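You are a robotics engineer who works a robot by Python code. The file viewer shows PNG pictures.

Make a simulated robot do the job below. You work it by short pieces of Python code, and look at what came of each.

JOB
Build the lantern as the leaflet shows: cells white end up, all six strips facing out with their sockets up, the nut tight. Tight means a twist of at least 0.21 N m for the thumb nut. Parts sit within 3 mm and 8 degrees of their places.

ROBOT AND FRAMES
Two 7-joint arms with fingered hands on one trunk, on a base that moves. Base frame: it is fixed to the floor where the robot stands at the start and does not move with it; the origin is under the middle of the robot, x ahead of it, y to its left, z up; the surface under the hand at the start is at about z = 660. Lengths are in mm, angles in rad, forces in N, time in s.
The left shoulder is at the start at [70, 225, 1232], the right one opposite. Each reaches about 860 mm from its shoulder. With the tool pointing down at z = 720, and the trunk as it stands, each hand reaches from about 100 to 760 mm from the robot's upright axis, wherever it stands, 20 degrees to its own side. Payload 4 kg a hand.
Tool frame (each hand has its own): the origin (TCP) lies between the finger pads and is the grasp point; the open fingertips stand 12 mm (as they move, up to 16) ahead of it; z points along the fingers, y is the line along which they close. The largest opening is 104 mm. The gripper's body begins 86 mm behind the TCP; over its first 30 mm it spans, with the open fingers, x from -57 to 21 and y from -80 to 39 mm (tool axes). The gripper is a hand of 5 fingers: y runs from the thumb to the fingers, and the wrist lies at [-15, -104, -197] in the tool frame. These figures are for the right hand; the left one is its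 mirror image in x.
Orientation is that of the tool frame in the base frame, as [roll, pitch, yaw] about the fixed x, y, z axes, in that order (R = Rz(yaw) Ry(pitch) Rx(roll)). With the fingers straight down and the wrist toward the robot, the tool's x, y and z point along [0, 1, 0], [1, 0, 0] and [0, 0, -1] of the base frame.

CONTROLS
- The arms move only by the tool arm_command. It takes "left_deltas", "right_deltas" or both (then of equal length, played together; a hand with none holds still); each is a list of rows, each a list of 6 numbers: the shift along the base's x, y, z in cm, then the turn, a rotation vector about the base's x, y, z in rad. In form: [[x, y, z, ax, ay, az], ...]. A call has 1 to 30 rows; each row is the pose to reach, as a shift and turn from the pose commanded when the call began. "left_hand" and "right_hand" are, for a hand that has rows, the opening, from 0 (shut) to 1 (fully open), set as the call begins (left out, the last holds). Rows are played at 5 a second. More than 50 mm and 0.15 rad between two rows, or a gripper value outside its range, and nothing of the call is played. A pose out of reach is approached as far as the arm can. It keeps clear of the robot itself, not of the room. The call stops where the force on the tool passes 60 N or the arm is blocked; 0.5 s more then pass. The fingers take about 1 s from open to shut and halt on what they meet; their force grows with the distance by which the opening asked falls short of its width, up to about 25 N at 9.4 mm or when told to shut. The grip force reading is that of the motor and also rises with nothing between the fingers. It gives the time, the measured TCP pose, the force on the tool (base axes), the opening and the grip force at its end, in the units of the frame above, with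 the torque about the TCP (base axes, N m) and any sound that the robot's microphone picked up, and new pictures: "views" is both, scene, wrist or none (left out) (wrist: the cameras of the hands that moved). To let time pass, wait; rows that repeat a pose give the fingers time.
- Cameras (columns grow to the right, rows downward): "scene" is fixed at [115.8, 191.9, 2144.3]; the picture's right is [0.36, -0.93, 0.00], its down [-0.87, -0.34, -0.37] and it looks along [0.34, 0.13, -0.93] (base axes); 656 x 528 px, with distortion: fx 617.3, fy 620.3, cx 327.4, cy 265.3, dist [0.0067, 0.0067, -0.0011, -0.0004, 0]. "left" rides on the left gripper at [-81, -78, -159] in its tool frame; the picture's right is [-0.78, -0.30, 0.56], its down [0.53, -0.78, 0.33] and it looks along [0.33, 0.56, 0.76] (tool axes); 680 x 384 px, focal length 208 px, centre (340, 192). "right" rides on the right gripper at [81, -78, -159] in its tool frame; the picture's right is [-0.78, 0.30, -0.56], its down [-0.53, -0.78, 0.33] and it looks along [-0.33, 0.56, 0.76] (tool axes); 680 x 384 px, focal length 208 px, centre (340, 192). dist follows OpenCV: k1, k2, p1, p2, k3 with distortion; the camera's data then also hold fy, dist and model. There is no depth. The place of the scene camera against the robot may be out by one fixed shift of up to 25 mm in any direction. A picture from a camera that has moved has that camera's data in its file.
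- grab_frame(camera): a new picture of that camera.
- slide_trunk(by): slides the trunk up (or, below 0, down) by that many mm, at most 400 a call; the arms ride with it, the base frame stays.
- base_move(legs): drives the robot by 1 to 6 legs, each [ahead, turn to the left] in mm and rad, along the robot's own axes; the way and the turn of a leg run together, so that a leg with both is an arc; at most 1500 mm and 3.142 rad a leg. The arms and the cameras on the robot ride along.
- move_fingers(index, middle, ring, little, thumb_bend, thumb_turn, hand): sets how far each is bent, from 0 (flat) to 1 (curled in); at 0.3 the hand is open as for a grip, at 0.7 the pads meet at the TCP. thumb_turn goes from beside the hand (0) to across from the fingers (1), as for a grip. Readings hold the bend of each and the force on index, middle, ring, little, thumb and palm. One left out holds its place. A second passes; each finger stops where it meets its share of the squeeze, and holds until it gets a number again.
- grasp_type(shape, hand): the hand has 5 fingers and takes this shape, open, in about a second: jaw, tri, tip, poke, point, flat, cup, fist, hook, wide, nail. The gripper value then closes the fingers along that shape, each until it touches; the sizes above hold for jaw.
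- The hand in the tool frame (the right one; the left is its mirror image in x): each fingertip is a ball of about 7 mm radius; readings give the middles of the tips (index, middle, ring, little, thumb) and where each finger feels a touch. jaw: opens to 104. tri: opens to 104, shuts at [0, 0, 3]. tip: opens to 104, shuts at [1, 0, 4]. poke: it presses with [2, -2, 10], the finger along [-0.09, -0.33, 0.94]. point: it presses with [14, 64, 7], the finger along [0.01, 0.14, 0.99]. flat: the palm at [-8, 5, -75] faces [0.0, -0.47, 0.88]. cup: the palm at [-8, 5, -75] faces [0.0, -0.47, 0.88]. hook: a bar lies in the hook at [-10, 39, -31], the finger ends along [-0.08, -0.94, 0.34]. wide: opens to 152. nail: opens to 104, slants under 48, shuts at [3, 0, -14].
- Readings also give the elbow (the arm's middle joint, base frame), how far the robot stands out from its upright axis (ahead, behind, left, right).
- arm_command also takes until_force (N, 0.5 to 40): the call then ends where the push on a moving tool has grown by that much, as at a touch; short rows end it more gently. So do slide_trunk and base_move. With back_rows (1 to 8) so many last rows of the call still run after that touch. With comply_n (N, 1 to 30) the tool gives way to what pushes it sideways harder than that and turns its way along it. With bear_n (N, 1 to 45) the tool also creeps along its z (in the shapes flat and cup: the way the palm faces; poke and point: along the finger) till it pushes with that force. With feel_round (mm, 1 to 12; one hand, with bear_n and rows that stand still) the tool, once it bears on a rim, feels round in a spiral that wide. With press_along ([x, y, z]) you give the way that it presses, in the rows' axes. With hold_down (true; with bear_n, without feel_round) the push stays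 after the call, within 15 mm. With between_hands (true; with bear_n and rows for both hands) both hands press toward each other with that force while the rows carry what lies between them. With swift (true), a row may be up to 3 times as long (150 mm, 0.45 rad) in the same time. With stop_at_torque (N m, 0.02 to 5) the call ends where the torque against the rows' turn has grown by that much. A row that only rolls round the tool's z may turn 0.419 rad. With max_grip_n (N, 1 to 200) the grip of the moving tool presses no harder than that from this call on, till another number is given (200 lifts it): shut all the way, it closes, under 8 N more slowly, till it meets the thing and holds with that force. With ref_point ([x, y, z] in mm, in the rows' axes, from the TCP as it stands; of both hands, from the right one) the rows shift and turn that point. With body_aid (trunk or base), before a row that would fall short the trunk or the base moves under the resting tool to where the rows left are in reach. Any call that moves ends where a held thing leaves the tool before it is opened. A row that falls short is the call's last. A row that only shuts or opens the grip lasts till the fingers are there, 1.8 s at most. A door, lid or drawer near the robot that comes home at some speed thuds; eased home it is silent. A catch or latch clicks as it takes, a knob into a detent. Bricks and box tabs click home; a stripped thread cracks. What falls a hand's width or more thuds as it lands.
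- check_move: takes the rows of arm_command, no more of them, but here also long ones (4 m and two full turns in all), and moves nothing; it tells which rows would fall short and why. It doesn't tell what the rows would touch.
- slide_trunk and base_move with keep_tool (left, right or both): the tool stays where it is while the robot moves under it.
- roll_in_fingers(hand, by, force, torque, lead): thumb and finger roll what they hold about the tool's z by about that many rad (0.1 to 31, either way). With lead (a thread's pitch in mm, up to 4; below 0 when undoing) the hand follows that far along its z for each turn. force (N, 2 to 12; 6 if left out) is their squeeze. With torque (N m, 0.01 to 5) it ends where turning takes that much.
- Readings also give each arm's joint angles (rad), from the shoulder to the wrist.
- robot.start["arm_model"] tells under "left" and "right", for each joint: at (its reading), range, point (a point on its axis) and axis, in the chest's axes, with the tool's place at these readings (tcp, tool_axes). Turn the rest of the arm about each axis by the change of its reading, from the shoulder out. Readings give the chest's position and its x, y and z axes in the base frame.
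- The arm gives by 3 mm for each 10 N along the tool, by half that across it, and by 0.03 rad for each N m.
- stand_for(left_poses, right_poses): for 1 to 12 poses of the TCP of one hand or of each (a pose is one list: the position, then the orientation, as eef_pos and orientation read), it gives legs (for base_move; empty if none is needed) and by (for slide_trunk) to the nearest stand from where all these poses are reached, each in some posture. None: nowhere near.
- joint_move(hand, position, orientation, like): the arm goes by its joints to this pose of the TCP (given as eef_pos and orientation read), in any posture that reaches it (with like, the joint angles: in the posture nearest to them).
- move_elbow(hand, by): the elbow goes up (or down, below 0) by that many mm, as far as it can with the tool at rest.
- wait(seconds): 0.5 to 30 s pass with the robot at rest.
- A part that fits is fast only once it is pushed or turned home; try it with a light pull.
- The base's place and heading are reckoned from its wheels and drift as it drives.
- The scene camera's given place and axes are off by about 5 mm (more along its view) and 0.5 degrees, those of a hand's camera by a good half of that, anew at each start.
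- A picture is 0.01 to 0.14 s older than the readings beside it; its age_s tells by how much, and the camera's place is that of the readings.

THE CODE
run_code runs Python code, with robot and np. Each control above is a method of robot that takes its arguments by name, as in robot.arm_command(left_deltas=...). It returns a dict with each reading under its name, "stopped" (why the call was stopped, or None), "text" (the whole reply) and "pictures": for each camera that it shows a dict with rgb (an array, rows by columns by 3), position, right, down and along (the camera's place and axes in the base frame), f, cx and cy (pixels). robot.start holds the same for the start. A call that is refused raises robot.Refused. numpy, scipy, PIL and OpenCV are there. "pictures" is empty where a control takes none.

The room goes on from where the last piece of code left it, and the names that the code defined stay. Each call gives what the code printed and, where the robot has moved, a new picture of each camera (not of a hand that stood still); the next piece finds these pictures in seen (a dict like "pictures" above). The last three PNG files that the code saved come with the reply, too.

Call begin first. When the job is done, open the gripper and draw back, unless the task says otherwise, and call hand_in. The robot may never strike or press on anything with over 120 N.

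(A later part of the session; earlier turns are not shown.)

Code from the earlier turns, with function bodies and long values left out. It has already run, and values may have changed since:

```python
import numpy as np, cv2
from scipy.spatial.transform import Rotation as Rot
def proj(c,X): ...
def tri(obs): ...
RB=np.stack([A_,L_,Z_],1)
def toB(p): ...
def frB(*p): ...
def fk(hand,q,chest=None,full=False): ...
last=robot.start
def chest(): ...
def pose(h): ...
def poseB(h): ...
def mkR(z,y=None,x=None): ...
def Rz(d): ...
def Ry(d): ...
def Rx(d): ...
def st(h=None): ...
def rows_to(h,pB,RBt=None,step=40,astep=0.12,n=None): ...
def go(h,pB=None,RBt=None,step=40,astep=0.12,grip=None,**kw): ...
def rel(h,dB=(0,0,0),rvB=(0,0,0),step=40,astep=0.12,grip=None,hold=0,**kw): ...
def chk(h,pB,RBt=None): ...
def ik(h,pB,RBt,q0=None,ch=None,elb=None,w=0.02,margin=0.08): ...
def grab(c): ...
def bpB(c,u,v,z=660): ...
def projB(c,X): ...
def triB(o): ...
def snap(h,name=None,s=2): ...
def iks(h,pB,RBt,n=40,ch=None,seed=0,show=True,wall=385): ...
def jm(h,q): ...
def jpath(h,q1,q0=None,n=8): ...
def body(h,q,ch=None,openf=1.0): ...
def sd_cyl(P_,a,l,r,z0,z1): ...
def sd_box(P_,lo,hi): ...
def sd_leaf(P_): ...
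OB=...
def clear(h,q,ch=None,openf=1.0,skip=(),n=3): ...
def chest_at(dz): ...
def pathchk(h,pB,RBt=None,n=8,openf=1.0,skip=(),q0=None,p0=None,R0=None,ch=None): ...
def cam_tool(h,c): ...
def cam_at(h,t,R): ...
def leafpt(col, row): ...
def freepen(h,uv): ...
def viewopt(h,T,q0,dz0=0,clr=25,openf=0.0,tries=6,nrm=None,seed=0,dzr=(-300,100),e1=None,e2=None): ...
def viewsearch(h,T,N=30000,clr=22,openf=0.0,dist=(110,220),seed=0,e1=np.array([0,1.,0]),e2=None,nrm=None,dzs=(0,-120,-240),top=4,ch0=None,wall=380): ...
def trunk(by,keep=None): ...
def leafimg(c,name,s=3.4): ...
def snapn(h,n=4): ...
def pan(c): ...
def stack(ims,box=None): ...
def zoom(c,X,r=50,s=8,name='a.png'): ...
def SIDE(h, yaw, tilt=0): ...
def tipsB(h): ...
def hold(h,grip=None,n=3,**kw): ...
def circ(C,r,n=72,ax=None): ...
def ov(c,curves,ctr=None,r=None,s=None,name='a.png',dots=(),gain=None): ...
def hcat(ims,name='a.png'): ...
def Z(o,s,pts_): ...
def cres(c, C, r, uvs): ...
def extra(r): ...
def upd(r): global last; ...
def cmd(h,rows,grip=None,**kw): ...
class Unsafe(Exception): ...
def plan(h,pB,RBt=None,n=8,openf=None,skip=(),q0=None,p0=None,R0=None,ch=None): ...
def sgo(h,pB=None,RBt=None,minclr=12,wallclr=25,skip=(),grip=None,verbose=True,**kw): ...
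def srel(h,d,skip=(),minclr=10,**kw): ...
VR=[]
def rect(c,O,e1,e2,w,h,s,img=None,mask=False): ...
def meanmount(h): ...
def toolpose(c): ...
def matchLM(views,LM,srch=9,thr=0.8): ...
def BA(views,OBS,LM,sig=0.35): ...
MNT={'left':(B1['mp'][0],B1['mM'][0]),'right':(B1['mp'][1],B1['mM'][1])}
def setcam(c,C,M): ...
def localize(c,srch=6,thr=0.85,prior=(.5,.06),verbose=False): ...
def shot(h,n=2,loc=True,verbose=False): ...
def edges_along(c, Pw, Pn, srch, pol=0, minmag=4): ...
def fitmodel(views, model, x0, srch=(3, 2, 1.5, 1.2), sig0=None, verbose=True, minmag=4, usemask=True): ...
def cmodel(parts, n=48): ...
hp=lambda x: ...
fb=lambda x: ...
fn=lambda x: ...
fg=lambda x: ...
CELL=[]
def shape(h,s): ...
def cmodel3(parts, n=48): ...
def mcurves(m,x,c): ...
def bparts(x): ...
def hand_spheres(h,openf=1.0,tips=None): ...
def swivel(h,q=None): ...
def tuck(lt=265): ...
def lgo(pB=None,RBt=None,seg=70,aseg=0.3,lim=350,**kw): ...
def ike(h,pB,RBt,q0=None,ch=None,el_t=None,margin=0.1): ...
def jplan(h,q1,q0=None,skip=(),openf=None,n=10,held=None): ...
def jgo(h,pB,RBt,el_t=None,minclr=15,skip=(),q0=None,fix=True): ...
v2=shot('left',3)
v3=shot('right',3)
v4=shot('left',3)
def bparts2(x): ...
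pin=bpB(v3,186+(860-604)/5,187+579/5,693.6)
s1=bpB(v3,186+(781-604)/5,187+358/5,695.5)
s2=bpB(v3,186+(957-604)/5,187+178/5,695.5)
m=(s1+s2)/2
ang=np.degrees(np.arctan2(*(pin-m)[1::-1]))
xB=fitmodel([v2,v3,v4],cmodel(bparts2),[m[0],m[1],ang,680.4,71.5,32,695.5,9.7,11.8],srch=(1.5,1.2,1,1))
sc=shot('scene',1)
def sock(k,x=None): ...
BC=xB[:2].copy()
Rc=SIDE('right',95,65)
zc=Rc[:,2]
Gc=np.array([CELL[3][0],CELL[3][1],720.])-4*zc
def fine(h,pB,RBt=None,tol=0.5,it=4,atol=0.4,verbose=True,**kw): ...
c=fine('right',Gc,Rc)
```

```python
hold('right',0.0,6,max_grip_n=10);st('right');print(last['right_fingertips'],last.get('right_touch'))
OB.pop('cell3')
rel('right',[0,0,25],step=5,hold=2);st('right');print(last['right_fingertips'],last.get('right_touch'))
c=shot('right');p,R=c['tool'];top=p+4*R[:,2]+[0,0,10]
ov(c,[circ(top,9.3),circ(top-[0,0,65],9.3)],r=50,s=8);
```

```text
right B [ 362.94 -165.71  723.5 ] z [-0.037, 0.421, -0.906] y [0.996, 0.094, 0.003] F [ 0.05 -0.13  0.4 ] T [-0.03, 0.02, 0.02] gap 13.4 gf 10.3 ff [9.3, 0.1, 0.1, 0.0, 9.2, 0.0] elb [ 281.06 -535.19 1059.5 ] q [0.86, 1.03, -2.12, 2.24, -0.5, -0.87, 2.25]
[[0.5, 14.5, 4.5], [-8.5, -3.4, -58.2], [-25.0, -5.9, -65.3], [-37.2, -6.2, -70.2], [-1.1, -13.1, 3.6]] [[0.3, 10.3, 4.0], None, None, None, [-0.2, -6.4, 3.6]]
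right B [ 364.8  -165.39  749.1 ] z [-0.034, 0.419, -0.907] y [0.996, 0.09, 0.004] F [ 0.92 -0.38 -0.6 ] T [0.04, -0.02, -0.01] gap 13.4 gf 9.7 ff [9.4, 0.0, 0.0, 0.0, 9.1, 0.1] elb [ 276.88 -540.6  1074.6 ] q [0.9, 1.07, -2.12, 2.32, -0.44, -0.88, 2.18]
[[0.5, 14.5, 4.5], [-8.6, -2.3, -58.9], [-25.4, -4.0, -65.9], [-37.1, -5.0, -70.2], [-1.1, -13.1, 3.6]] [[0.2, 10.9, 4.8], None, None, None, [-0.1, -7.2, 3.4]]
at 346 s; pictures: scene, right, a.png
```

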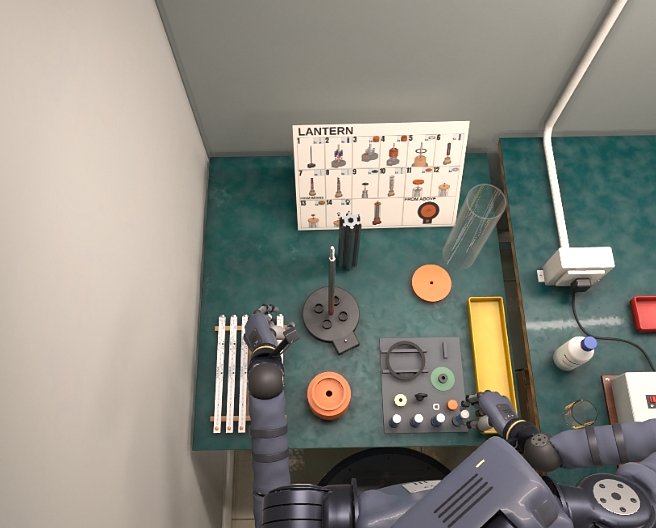

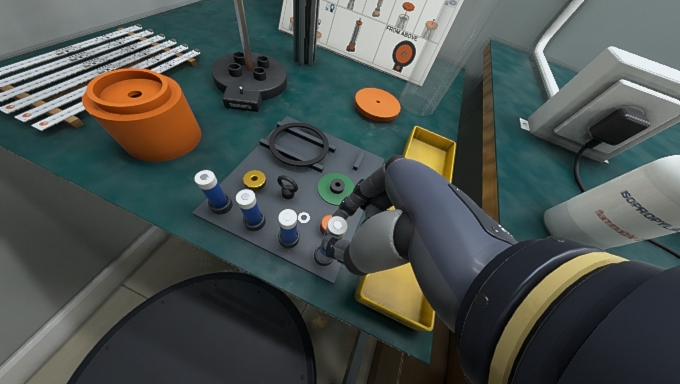

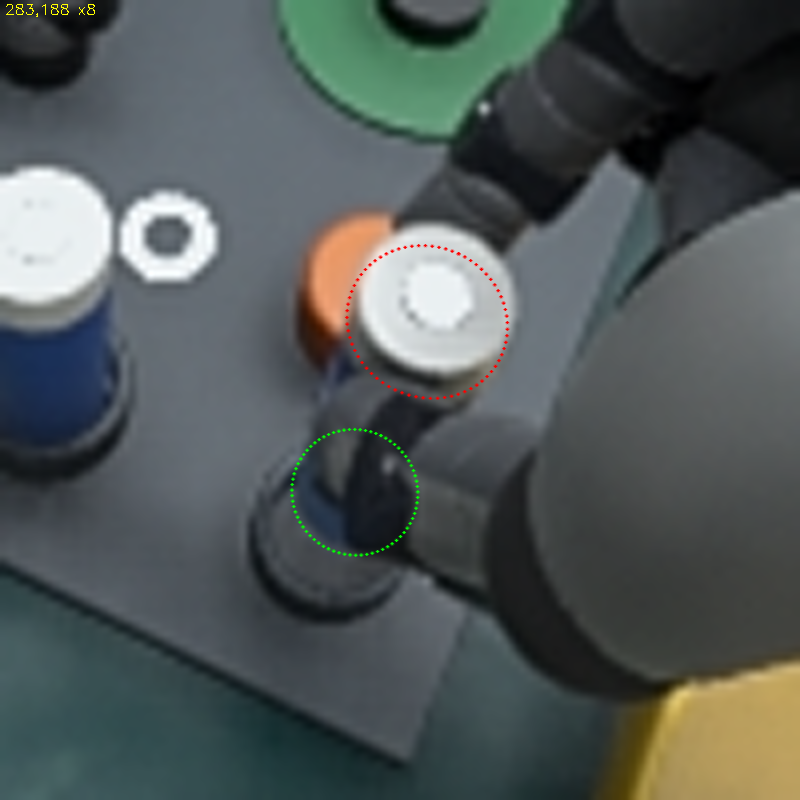

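```python
Rs=SIDE('right',110,65);S=sock(1)
sgo('right',[400,-150,800],Rc,step=25);sgo('right',[640,40,800],Rs,step=30)
jgo('left',[680,215,760],SIDE('left',-70,35));hold('left',0.05,3)
Pt=S+[0,0,15+55]-4*Rs[:,2]
sgo('right',Pt,Rs,minclr=3,step=15)
cr=shot('right',3,verbose=True);cl=shot('left',3,verbose=True)
def cyl(R_,H,n=24,top=True):
    def m(x,c):
        R=Rot.from_rotvec(np.radians([x[3],x[4],0])).as_matrix();cp=R.T@(toB(c['position'])-x[:3]);d=np.hypot(cp[0],cp[1]);a0=np.arctan2(cp[1],cp[0]);da=np.arccos(min(1,R_/d));Pw=[];Pn=[]
        hs=np.linspace(0.05*H,0.72*H,n)
        for sg in(-1,1):
            P_=np.c_[np.full(n,R_*np.cos(a0+sg*da)),np.full(n,R_*np.sin(a0+sg*da)),hs];Pw.append(P_);Pn.append(P_+[0,0,1])
        t=a0+np.linspace(-.9,.9,12)*da;Pw.append(np.c_[R_*np.cos(t),R_*np.sin(t),0*t]);Pn.append(np.c_[R_*np.cos(t+.01),R_*np.sin(t+.01),0*t])
        if top:
            t=np.linspace(0,6.28,30);Pw.append(np.c_[9.3*np.cos(t),9.3*np.sin(t),0*t+H]);Pn.append(np.c_[9.3*np.cos(t+.01),9.3*np.sin(t+.01),0*t+H])
        Pw=np.vstack(Pw);return Pw@R.T+x[:3],np.vstack(Pn)@R.T+x[:3],np.ones(len(Pw),bool)
    return m
CM=cyl(9.1,65);x0=np.r_[S+[0,0,15],0,0]
hcat([ov(c,mcurves(CM,x0,c)+[circ(S,9.8)],name=None,r=50,s=8,gain=0.7) for c in (cr,cl)])
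```

```text
right [ 399.  -148.8  799.7] elb [ 299. -541. 1095.] [(66, 'cell2', 34), (95, 'cell1', 34)]
right [642.4  39.6 801. ] elb [ 469. -324. 1149.] [(71, 'core', 2), (73, 'rod', 6)]
left [680.1 215.3 760.8] elb [227. 253. 872.] plan [226. 250. 872.] [(55, 'base', 34, 0.9), (60, 'rod', 34, 0.8)]
right [659.6 117.3 767.7] elb [ 470. -241. 1105.] [(7, 'rod', 34), (34, 'core', 41)]
loc n 24 med 0.06 shift [ 0.63  0.11  0.1   0.04 -0.03 -0.02]
loc n 24 med 0.13 shift [ 0.04  0.5  -0.13  0.   -0.01  0.03]
at 354 s; pictures: scene, right, left, a.png
```

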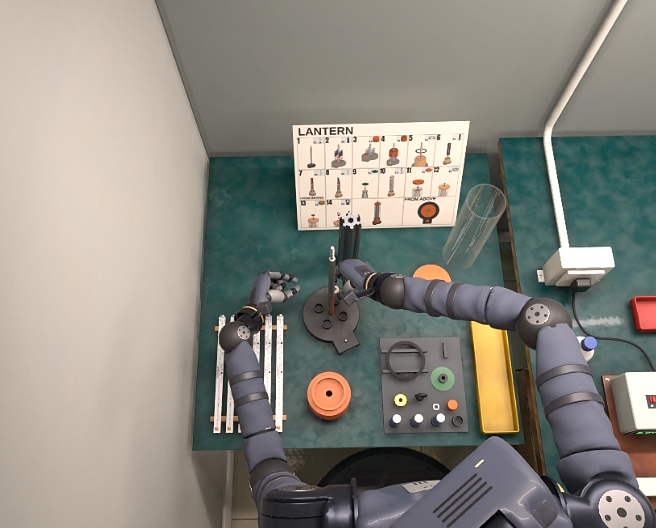

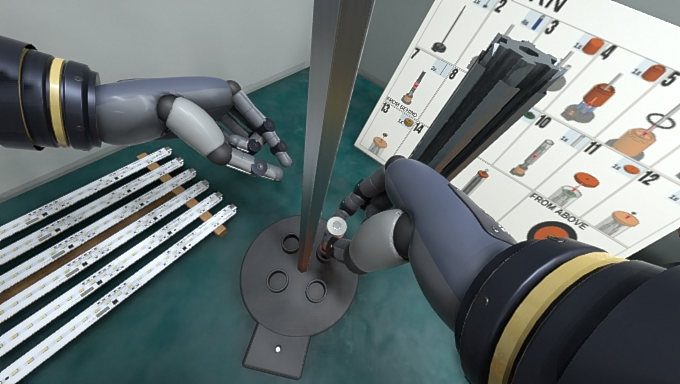

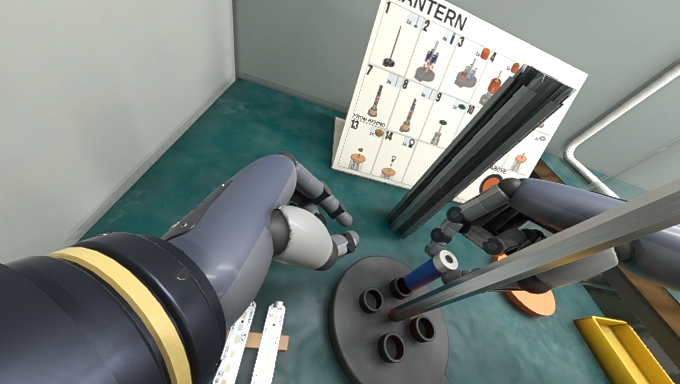

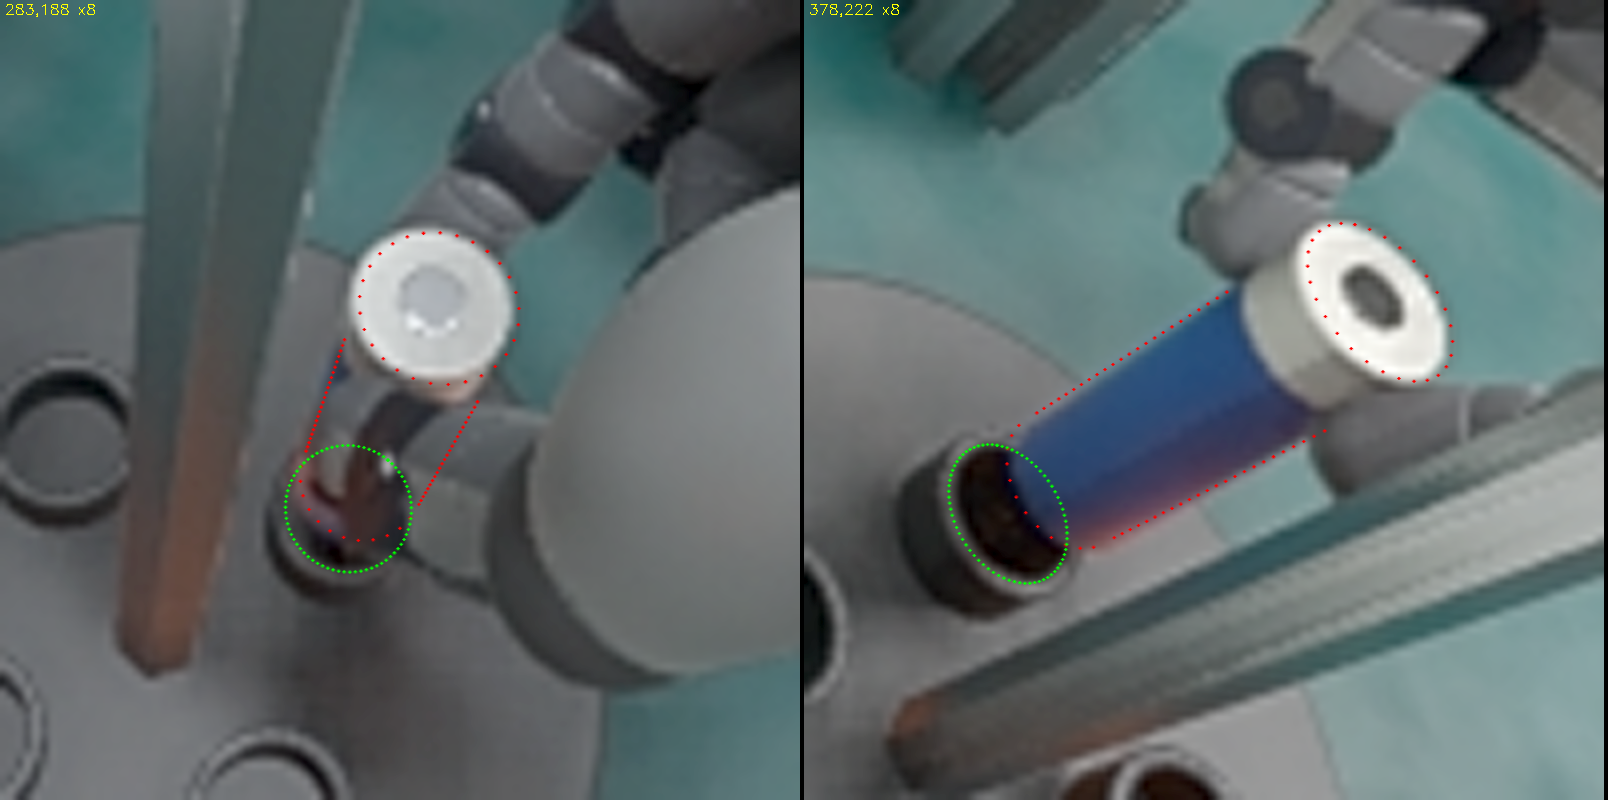

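```python
def cellmodel(own):
    def m(x,c):
        P_,N_,V=CM(x,c)
        if c['hand']==own:V=V.copy();V[:60]=False
        return P_,N_,V
    return m
def meas_cell(own,x0,name='a.png'):
    cr=shot('right',2);cl=shot('left',2);m=cellmodel(own)
    x=fitmodel([cr,cl],m,x0,sig0=[5,5,5,5,5],srch=(2.5,2,1.5,1.2),usemask=False)
    if name:hcat([ov(c,mcurves(m,x,c)+[circ(S,9.8)],name=None,r=45,s=7,gain=0.7) for c in (cr,cl)],name)
    return x
x=meas_cell('right',x0);print(x[:3]-S)
d=S+[0,0,3]-x[:3];rel('right',d,step=4,hold=1)
x=meas_cell('right',x+np.r_[d,0,0]);print(x[:3]-S)
```

```text
fit [660.51 116.58 709.71  -2.17   0.1 ] n [30, 90] med 0.17
[-0.2  -1.51 14.71]
fit [661.1  117.76 697.63  -2.21  -0.05] n [30, 87] med 0.18
[ 0.39 -0.32  2.63]
at 355 s; pictures: scene, right, a.png
```

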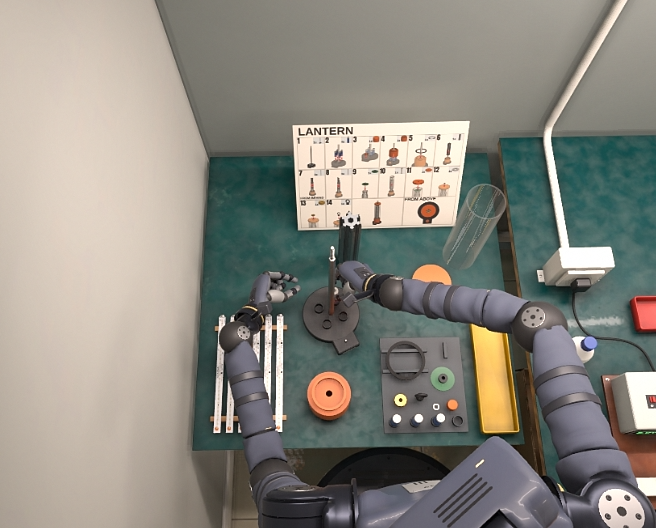

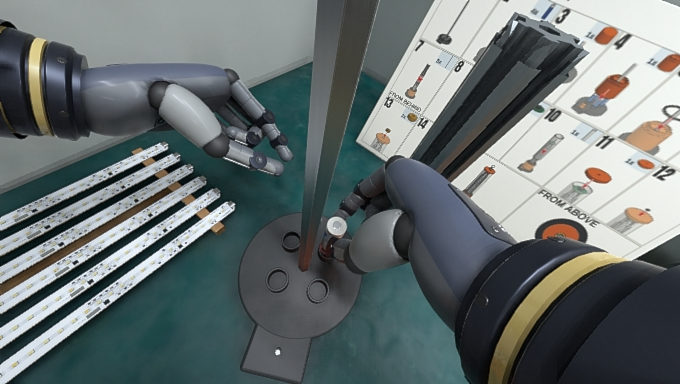

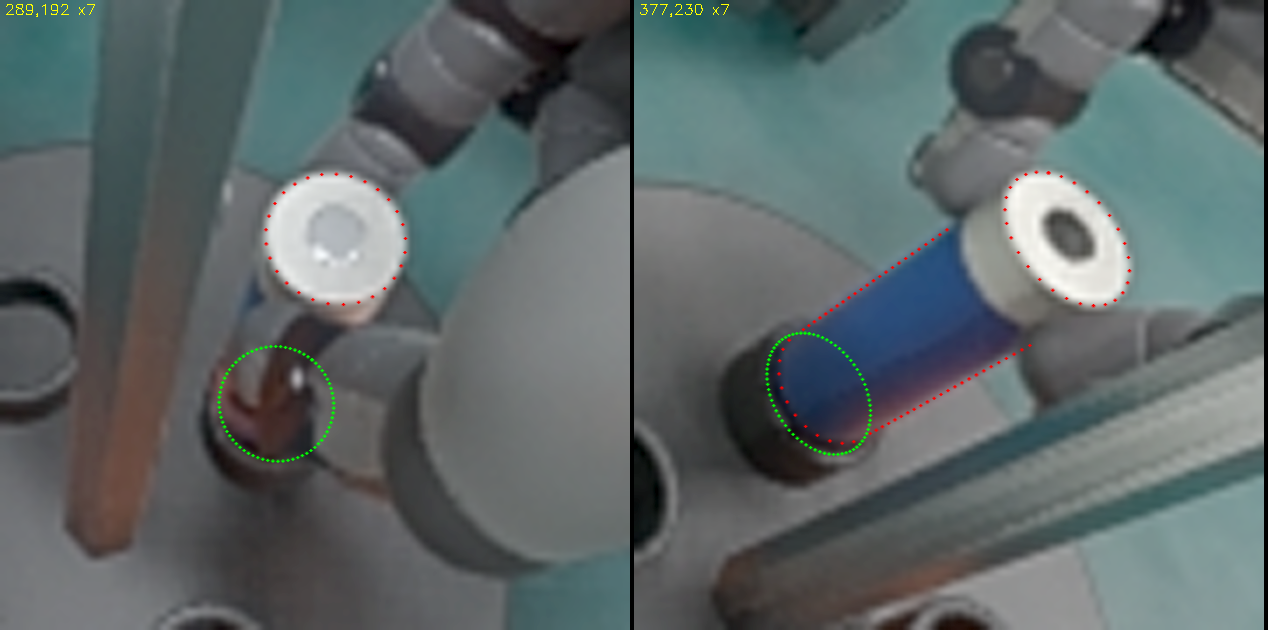

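```python
r=rel('right',[-0.3,0,-20],step=1,until_force=3);st('right')
def meas_top(x0,views):
    return fitmodel(views,cmodel(lambda x:[([x[0],x[1],x[2]],9.3,0)]),x0,sig0=[5,5,5],usemask=False,srch=(3,2,1.5,1.2))
cr=shot('right',2);cl=shot('left',2);p,R=cr['tool']
t=meas_top(p+4*R[:,2]+[0,0,10],[cr,cl]);print(t-S)
hcat([ov(c,[circ(t,9.3),circ(S,9.8)],name=None,r=45,s=7,gain=0.7) for c in (cr,cl)])
```

```text
>> stopped in row 6 (right hand): the force on the tool changed by as much as was asked; the commanded pose now lies on the row's line, as far along as the tool got
right B [660.09 117.53 752.3 ] z [-0.142, 0.391, -0.909] y [0.939, 0.343, 0.001] F [ 0.49 -0.64  1.7 ] T [-0.03, -0.03, -0.01] gap 12.1 gf 10.1 ff [9.5, 0.0, 0.0, 0.0, 9.5, 0.0] elb [ 464.46 -234.05 1094.3 ] q [1.31, -0.02, -2.09, 1.06, 0.93, -0.32, 1.49]
fit [660.77 119.65 759.47] n [48, 48] med 0.1
[ 0.07  1.57 64.47]
at 357 s; pictures: scene, right, a.png
```

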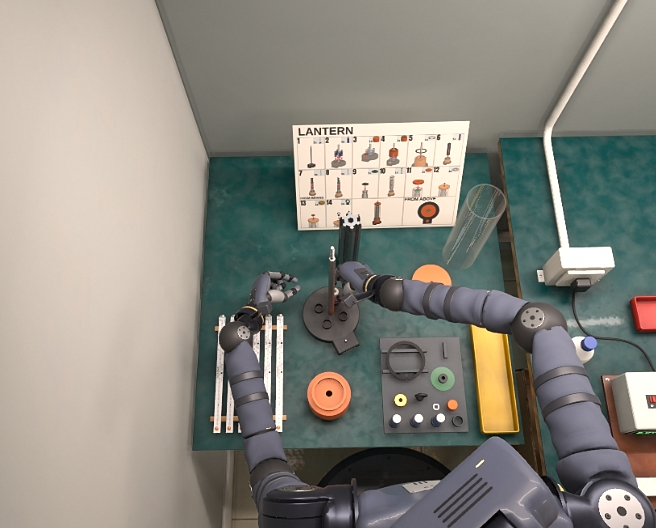

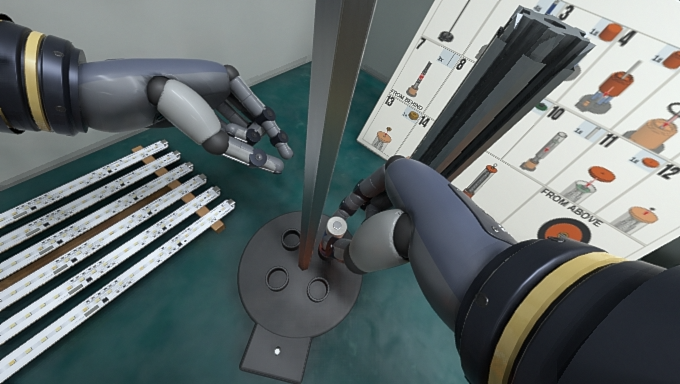

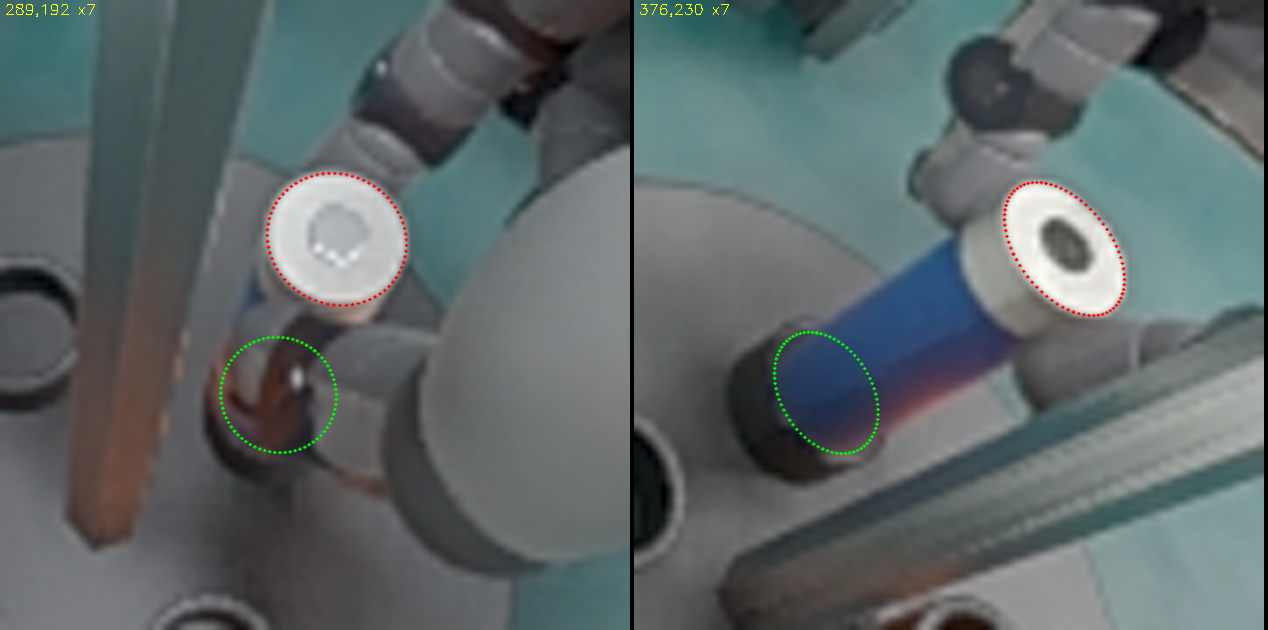

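```python
rel('right',[0,0.9,1.5],hold=1)
x=meas_cell('right',np.r_[S+[0,0,1],-2.2,0],None);print(x[:3]-S)
d=S-x[:3];d[2]=0
if np.linalg.norm(d)>0.4:
    rel('right',d,hold=1);x=meas_cell('right',np.r_[S+[0,0,1],-2.2,0],None);print(x[:3]-S)
r=rel('right',[0,0,-20],step=1,until_force=3);st('right')
cr=shot('right',2);cl=shot('left',2);p,R=cr['tool']
t=meas_top(p+4*R[:,2]+[0,0,10],[cr,cl]);print(t-S)
hcat([ov(c,[circ(t,9.3),circ(S,9.8)],name=None,r=45,s=7,gain=0.7) for c in (cr,cl)])
```

```text
fit [660.53 118.61 695.87  -2.01  -0.06] n [30, 88] med 0.14
[-0.18  0.53  0.87]
fit [660.52 118.21 695.53  -1.36   0.3 ] n [30, 87] med 0.16
[-0.19  0.13  0.53]
  >> stopped in row 18 (right hand): the force on the tool changed by as much as was asked; the commanded pose now lies on the row's line, as far along as the tool got
right B [659.04 118.39 738.9 ] z [-0.142, 0.391, -0.909] y [0.939, 0.343, 0.001] F [0.47 0.35 0.9 ] T [0.01, -0.03, 0.0] gap 12.1 gf 9.9 ff [9.4, 0.0, 0.0, 0.0, 9.4, 0.0] elb [ 460.26 -232.43 1079.1 ] q [1.25, -0.03, -2.05, 1.01, 0.93, -0.32, 1.42]
fit [660.19 119.99 745.81] n [48, 48] med 0.14
[-0.51  1.91 50.81]
at 363 s; pictures: scene, right, a.png
```

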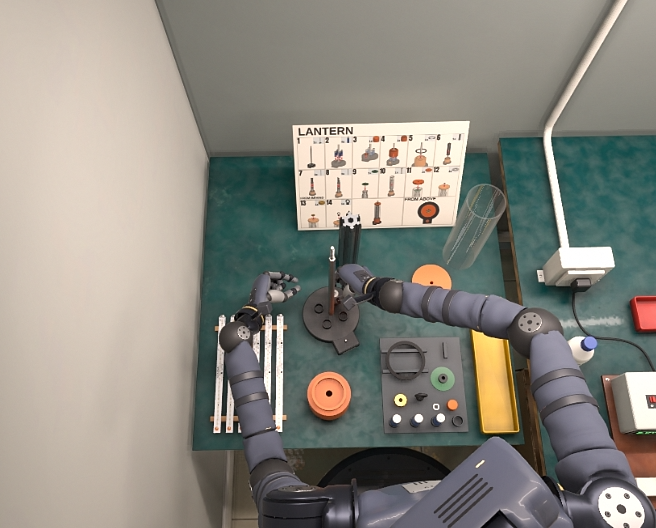

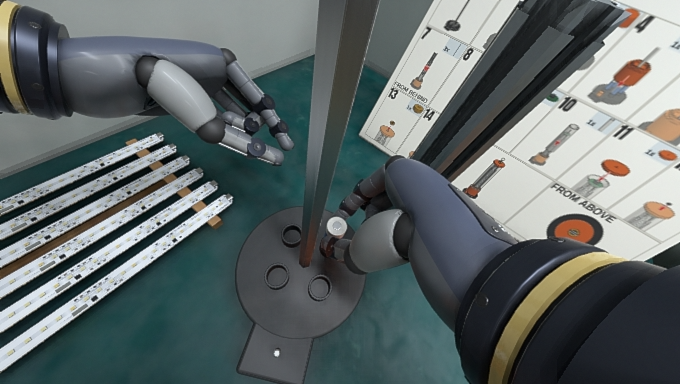

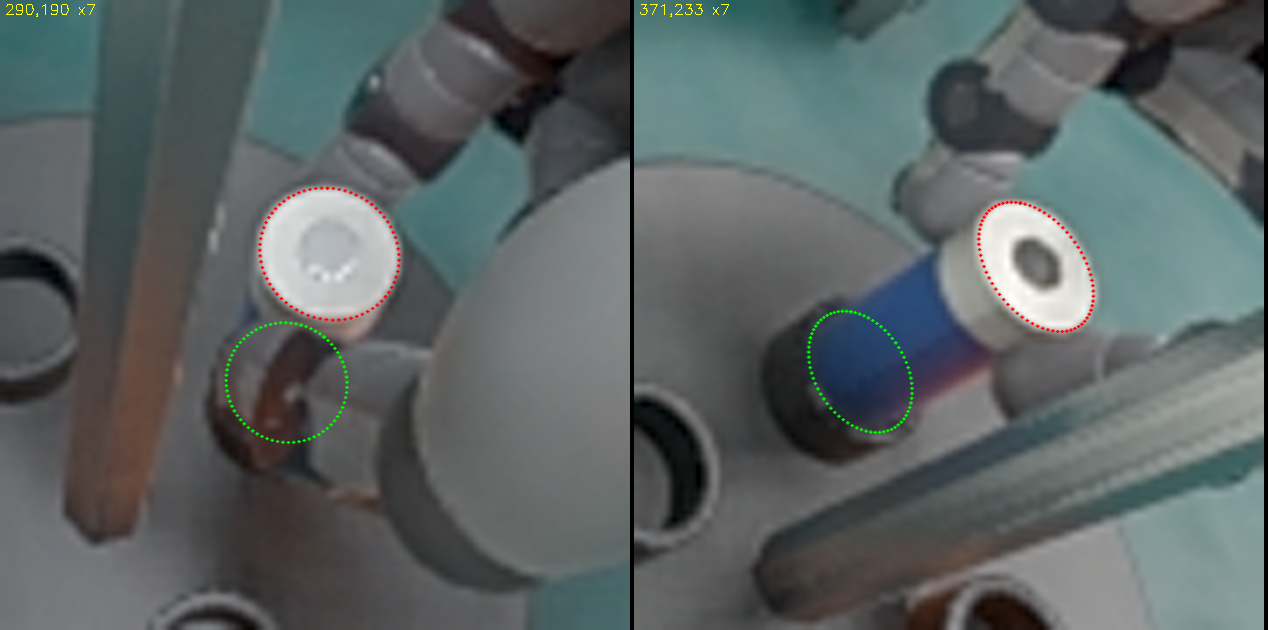

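```python
hold('right',0.27,4);rel('right',np.array([0,0,35])-12*Rs[:,2],step=8)
def addcell(k):
    s=sock(k);OB[f'sock{k}']=lambda P_:sd_cyl(P_,s[0],s[1],9.5,660,746)
addcell(1)
sgo('right',[640,30,810],Rs,minclr=5)
def pick_cell(h,i,R):
    G=np.array([CELL[i][0],CELL[i][1],720.])-4*R[:,2];mv=sgo if h=='right' else lgo
    mv(G+[0,0,60],R,grip=0.36) if h=='left' else sgo(h,G+[0,0,60],R,grip=0.36)
    OB.pop(f'cell{i}');sgo(h,G+[0,0,22],R);fine(h,G+[0,0,20],R,tol=1,it=2,verbose=False);c=fine(h,G,R,tol=0.7,atol=0.8,it=3)
    hold(h,0.0,6,max_grip_n=10);print(last[h+'_finger_gap'],last[h+'_finger forces'])
    rel(h,[0,0,25],step=5,hold=1);rel(h,[0,0,45],step=15);print(last[h+'_finger_gap'],last[h+'_finger forces'])
    if not 10<last[h+'_finger_gap']<19:raise Unsafe('no cell')
pick_cell('right',2,Rc)
S=sock(0);Rs=SIDE('right',80,65)
sgo('right',[590,30,810],Rs,step=30)
sgo('right',S+[0,0,15+55]-4*Rs[:,2],Rs,minclr=3,step=15)
x0=np.r_[S+[0,0,15],0,0];x=meas_cell('right',x0);print(x[:3]-S)
```

```text
right [640.   30.4 810.2] elb [ 462. -348. 1130.] [(70, 'core', 2), (82, 'rod', 6)]
right [ 360.3 -117.7  784.1] elb [ 289. -521. 1046.] [(46, 'cell2', 6), (62, 'cell1', 6)]
right [ 363.  -117.1  744.9] elb [ 289. -510. 1026.] [(39, 'cell1', 6), (61, 'psu', 55)]
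 fine [ -0.52  -0.82 -19.18] [ 0.38  0.08 -0.03] 20
 fine [-1.68 -0.35 -1.13] [-0.08  0.08  0.02] 17
 fine [-0.15  0.25  0.65] [-0.06  0.09 -0.01] 17
 fine [-0.19  0.45 -0.67] [-0.06  0.06  0.01] 17
12.7 [10.1, 0.0, 0.0, 0.0, 9.9, 0.0]
12.7 [10.0, 0.1, 0.1, 0.0, 9.9, 0.1]
right [588.1  31.6 810.7] elb [ 427. -352. 1029.] [(89, 'rod', 6), (101, 'bottle', 64)]
right [619.2  97.  768.4] elb [ 428. -271. 1009.] [(19, 'rod', 6), (24, 'sock1', 6)]
fit [620.35  96.52 709.03  -1.65   0.41] n [30, 89] med 0.11
[ 0.42 -2.59 14.03]
at 382 s; pictures: scene, right, a.png
```

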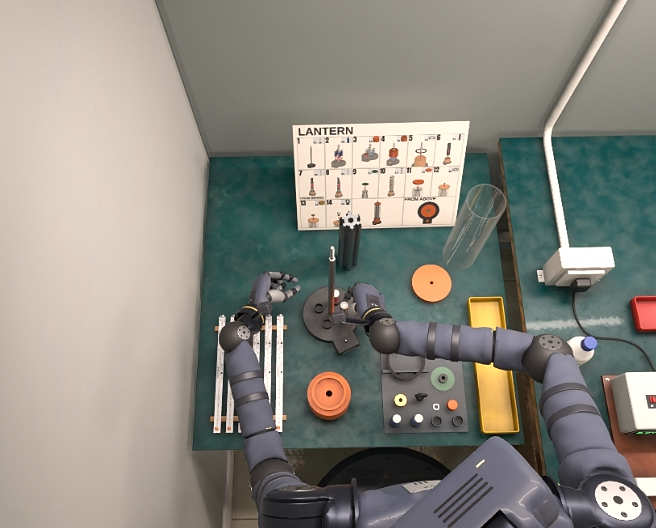

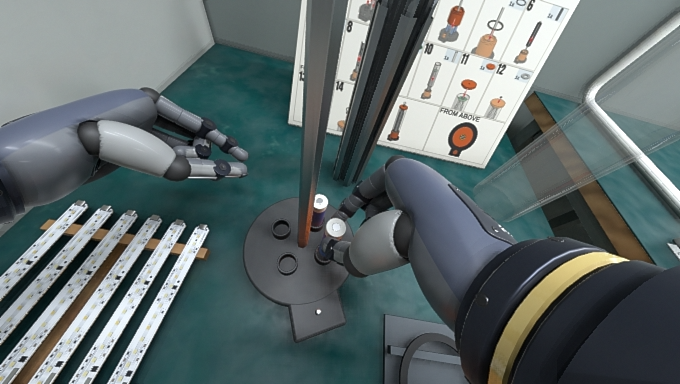

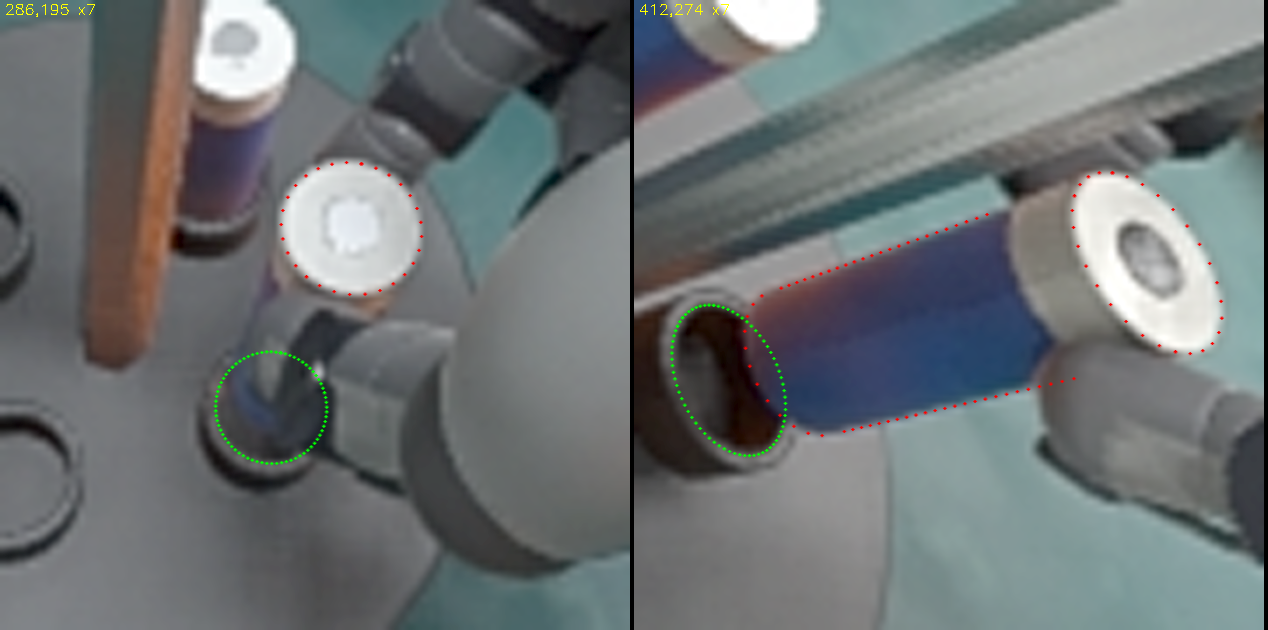

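```python
def insert_cell(h,x,tries=4):
    for t in range(tries):
        for i in range(4):
            d=S+[0,0,2.0]-x[:3]
            if np.linalg.norm(d[:2])<0.35 and abs(d[2])<1.5:break
            rel(h,d,step=4,hold=1);x=meas_cell(h,x+np.r_[d,0,0],None)
        z0=poseB(h)[0][2];r=rel(h,[0,0,-21],step=1,until_force=3);dz=z0-poseB(h)[0][2];print('sank',dz)
        if dz>11:break
        rel(h,[0,0,2.5],hold=1);x=meas_cell(h,x,None)
    else: raise Unsafe('not in')
    cr=shot('right',2);cl=shot('left',2);p,R=(cr if h=='right' else cl)['tool']
    t=meas_top(p+4*R[:,2]+[0,0,10],[cr,cl]);print(t-S)
    hcat([ov(c,[circ(t,9.3),circ(S,9.8)],name=None,r=45,s=7,gain=0.7) for c in (cr,cl)]);return t
t=insert_cell('right',x)
if t[2]<747:
    hold('right',0.27,4);rel('right',np.array([0,0,35])-12*Rs[:,2],step=8);addcell(0)
```

```text
fit [619.48 101.03 697.33   0.86   1.1 ] n [30, 89] med 0.17
fit [621.24  96.16 696.74  -1.51   0.42] n [30, 87] med 0.11
fit [619.55 101.29 697.89  -0.08   0.71] n [30, 89] med 0.12
fit [619.54  99.63 696.09   0.57   0.89] n [30, 88] med 0.14
  >> stopped in row 19 (right hand): the force on the tool changed by as much as was asked; the commanded pose now lies on the row's line, as far along as the tool got
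sank 16.600000000000023
fit [620.47  98.88 745.74] n [48, 48] med 0.09
[ 0.54 -0.22 50.74]
at 392 s; pictures: scene, right, a.png
```

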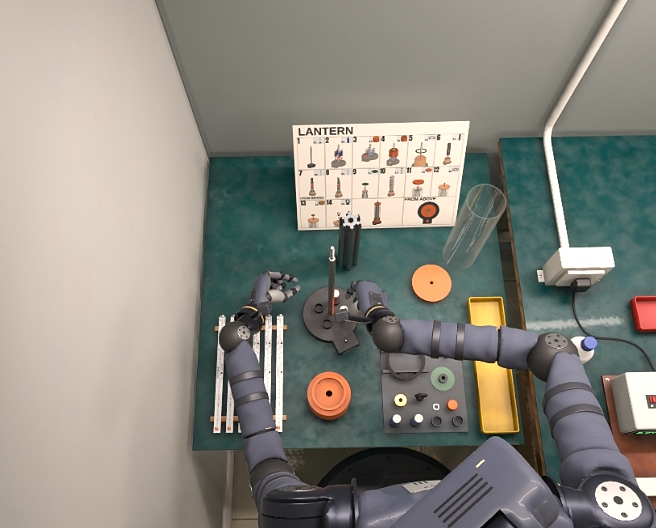

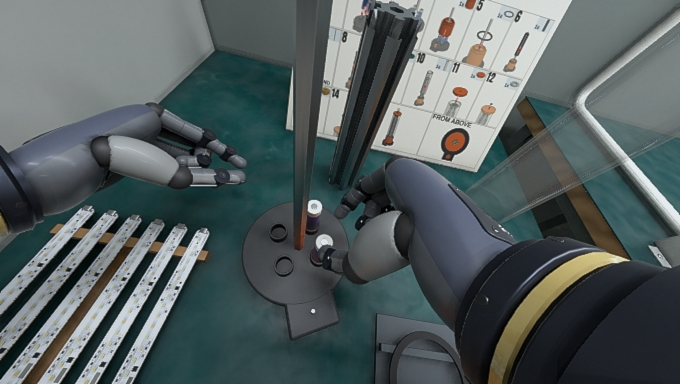

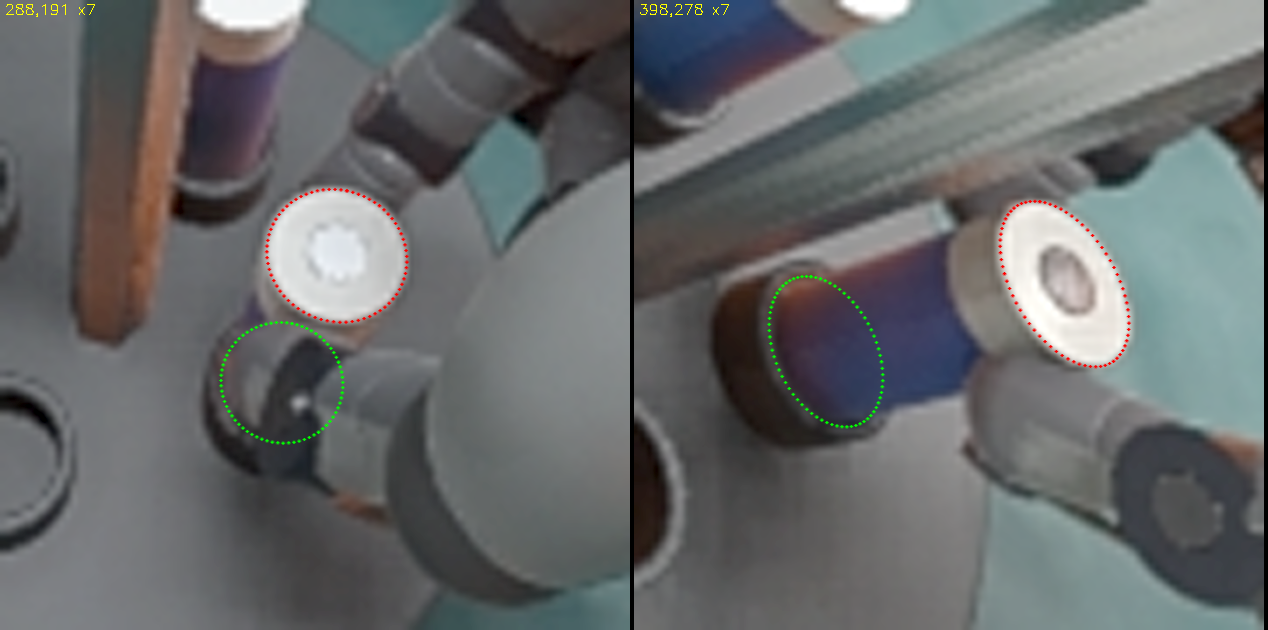

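```python
sgo('right',[640,25,810],SIDE('right',75,50),minclr=5);sgo('right',[660,25,775],SIDE('right',70,40),grip=0.1)
for yaw,tl in [(-100,65),(-90,65),(-110,65),(-75,70)]:
    R=SIDE('left',yaw,tl)
    for i in(0,1):
        q,e,el=ike('left',[CELL[i][0],CELL[i][1],724],R);print(yaw,tl,i,q,round(e,1),el.round(),clear('left',q,openf=.36,skip=['cell0',f'cell{i}']))
for k,yaw in[(2,-105),(3,-55)]:
    q,e,el=ike('left',sock(k)+[0,0,44],SIDE('left',yaw,65));print(k,q,round(e,1),el.round(),clear('left',q,openf=.27))
```

```text
right [639.   25.  810.5] elb [ 403. -371. 1009.] [(76, 'sock0', 34), (82, 'bottle', 64)]
right [661.3  25.3 774.6] elb [ 374. -360.  968.] [(61, 'sock0', 34), (69, 'bottle', 64)]
-100 65 0 [-0.53  0.2  -0.46  2.18  0.1  -0.88  0.41] 0.0 [  5. 249. 901.] [(34, 'cell1', 6), (37, 'housing', 22), (53, 'table', 34)]
-100 65 1 [-0.41  0.21 -0.67  2.12 -0.1  -0.91  0.66] 0.0 [ 39. 249. 886.] [(53, 'table', 34), (80, 'housing', 41), (142, 'tray', 6)]
-90 65 0 [-0.56  0.2  -0.53  2.19 -0.16 -0.85  0.72] 0.0 [ -4. 249. 905.] [(34, 'housing', 22), (37, 'cell1', 34), (53, 'table', 34)]
-90 65 1 [-0.42  0.21 -0.75  2.12 -0.35 -0.93  0.97] 0.0 [ 35. 248. 887.] [(53, 'table', 34), (79, 'housing', 41), (146, 'tray', 34)]
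-110 65 0 [-0.48  0.2  -0.4   2.16  0.32 -0.95  0.15] 0.0 [ 19. 250. 894.] [(29, 'cell1', 6), (42, 'housing', 22), (53, 'table', 34)]
-110 65 1 [-0.38  0.21 -0.61  2.11  0.14 -0.94  0.39] 0.0 [ 50. 249. 882.] [(53, 'table', 34), (84, 'housing', 41), (138, 'tray', 6)]
-75 70 0 [-0.49  0.21 -0.74  2.17 -0.6  -1.06  1.21] 0.0 [ 13. 249. 897.] [(31, 'cell1', 34), (42, 'housing', 22), (53, 'table', 34)]
-75 70 1 [-0.28  0.22 -0.99  2.07 -0.66 -1.24  1.42] 0.0 [ 74. 248. 875.] [(53, 'table', 34), (85, 'housing', 22), (139, 'tray', 34)]
2 [ 0.26  0.18  0.07  1.45  0.74 -1.23 -0.25] 0.0 [258. 250. 882.] [(17, 'sock1', 6), (21, 'rod', 34), (33, 'base', 34)]
3 [-0.02  0.19 -0.25  1.86 -0.13 -1.09  1.11] 0.0 [166. 249. 865.] [(11, 'rod', 6), (27, 'sock0', 34), (33, 'base', 34)]
at 394 s; pictures: scene, right
```

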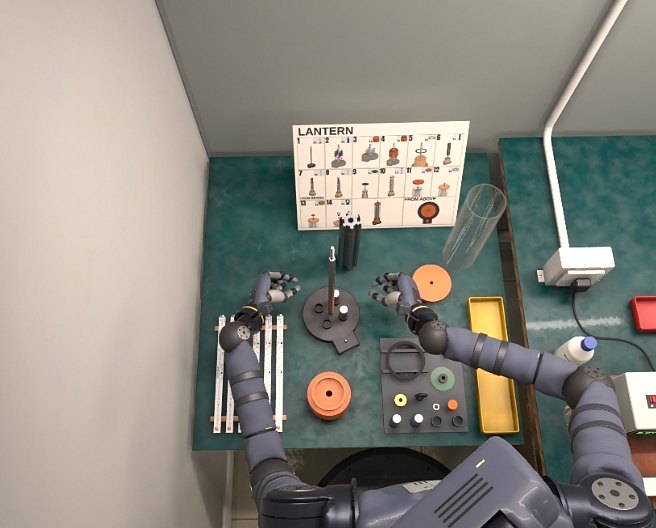

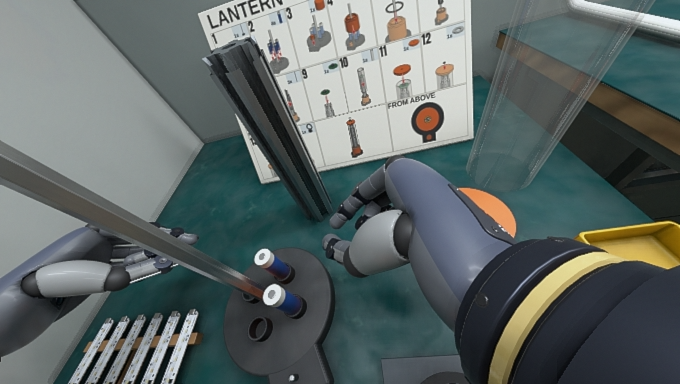

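```python
upd(robot.move_elbow(hand='right',by=60))
Rl=SIDE('left',-100,65)
jgo('left',[560,210,840],SIDE('left',-75,55));hold('left',0.36,2)
jgo('left',[440,90,830],SIDE('left',-95,65))
jgo('left',[363,-10,800],Rl)
def pick_cell(h,i,R):
    G=np.array([CELL[i][0],CELL[i][1],720.])-4*R[:,2]
    OB.pop(f'cell{i}',None);sgo(h,G+[0,0,22],R,grip=0.36);fine(h,G+[0,0,20],R,tol=1,it=2,verbose=False);c=fine(h,G,R,tol=0.7,atol=0.8,it=3)
    hold(h,0.0,6,max_grip_n=10);print(last[h+'_finger_gap'],last[h+'_finger forces'])
    rel(h,[0,0,25],step=5,hold=1);srel(h,[0,0,65],step=15);print(last[h+'_finger_gap'],last[h+'_finger forces'])
    if not 10<last[h+'_finger_gap']<19:raise Unsafe('no cell')
pick_cell('left',0,Rl);st('left')
```

```text
left [559.8 209.9 840.6] elb [146. 256. 863.] plan [149. 250. 865.] [(59, 'rod', 34, 0.4), (66, 'base', 34, 0.1)]
left [439.6  89.5 830.5] elb [ 66. 253. 874.] plan [ 66. 250. 876.] [(70, 'rod', 2, 0.3), (74, 'housing', 34, 0.6)]
left [363.3 -10.3 800.6] elb [  9. 253. 894.] plan [ 15. 250. 896.] [(60, 'cell0', 34, 0.9), (69, 'housing', 34, 0.3)]
left [363.  -10.1 745.1] elb [  9. 259. 897.] [(36, 'cell1', 6), (46, 'housing', 22)]
 fine [  0.08   1.03 -18.81] [-0.02 -0.2   0.29] 12
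 fine [ 0.37 -1.34 -0.83] [-0.01 -0.14 -0.21] 9
 fine [-0.54  0.8  -0.37] [-0.05  0.22  0.12] 10
 fine [-0.81  0.21  0.8 ] [0.01 0.18 0.09] 10
13.3 [8.9, 0.0, 0.0, 0.0, 8.9, 0.0]
13.2 [8.6, 0.1, 0.1, 0.0, 8.7, 0.0]
left B [362.13 -13.63 814.  ] z [-0.077, -0.416, -0.906] y [0.985, -0.174, -0.004] F [ 0.15  0.37 -0.9 ] T [0.0, 0.01, 0.01] gap 13.2 gf 10.3 ff [8.6, 0.1, 0.1, 0.0, 8.7, 0.0] elb [ 27.25 256.36 890.6 ] q [-0.46, 0.23, -0.52, 2.46, 0.05, -1.2, 0.53]
at 411 s; pictures: scene, right, left
```

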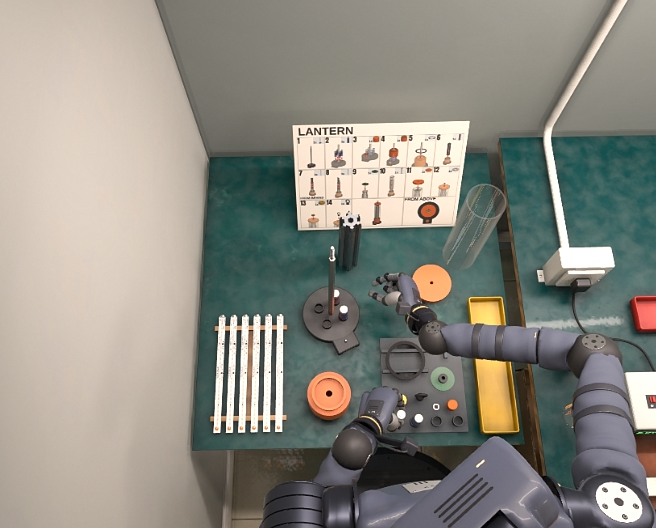

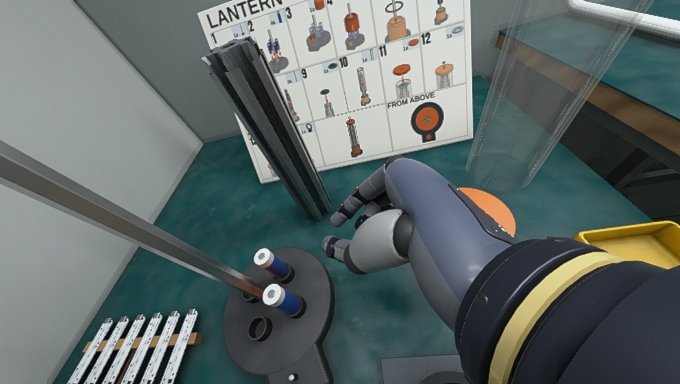

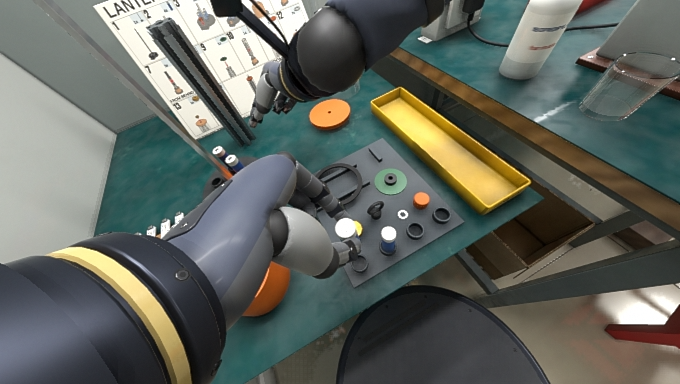

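```python
def camB(h,p,R):
    mp,M=MNT[h];Rb=RB@R;M=Rb@M;return {'position':frB(p)+Rb@mp,'right':M[:,0],'down':M[:,1],'along':M[:,2],'f':207.7,'cx':340.,'cy':192.}
S=sock(2);Rs=SIDE('left',-105,65)
for p,R in [([600,30,770],SIDE('right',30,45)),([590,20,770],SIDE('right',20,35))]:
    c=camB('right',np.array(p,float),R);print(toB(c['position']),projB(c,[S,S+[0,0,70]]))
sgo('left',[440,90,825],Rl,step=20);sgo('left',[560,210,820],Rl,step=20)
lgo([645,200,800],Rs,step=20)
sgo('right',[600,25,775],SIDE('right',25,42))
sgo('left',S+[0,0,15+55]-4*Rs[:,2],Rs,minclr=3,step=12)
x0=np.r_[S+[0,0,15],0,0];x=meas_cell('left',x0);print(x[:3]-S)
```

```text
[511.72  70.26 943.44] [[239.67 315.84]
 [196.64 303.61]]
[482.56  64.97 931.02] [[249.66 345.89]
 [198.4  337.59]]
left [440.3  91.7 823.1] elb [ 91. 340. 904.] [(60, 'wall', 64), (69, 'housing', 34)]
Traceback (most recent call last):
  File "code96", line 7, in <module>
    sgo('left',[440,90,825],Rl,step=20);sgo('left',[560,210,820],Rl,step=20)
                                        ~~~^^^^^^^^^^^^^^^^^^^^^^^^^^^^^^^^^
  File "code51", line 18, in sgo
    if bad or e>3: raise Unsafe(f'{h} to {pB}: ikerr {e:.1f} q {q} elb {el.round()} {w[:3]}')
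                   ^^^^^^^^^^^^^^^^^^^^^^^^^^^^^^^^^^^^^^^^^^^^^^^^^^^^^^^^^^^^^^^^^^^^^^^^^^
Unsafe: left to [560, 210, 820]: ikerr 0.0 q [ 0.01  0.65 -0.04  1.93  1.   -1.15  0.2 ] elb [178. 388. 925.] [(12, 'wall', 64, 1.0), (66, 'rod', 2, 0.75), (68, 'housing', 34, 0.25)]
at 413 s; pictures: scene, left
```

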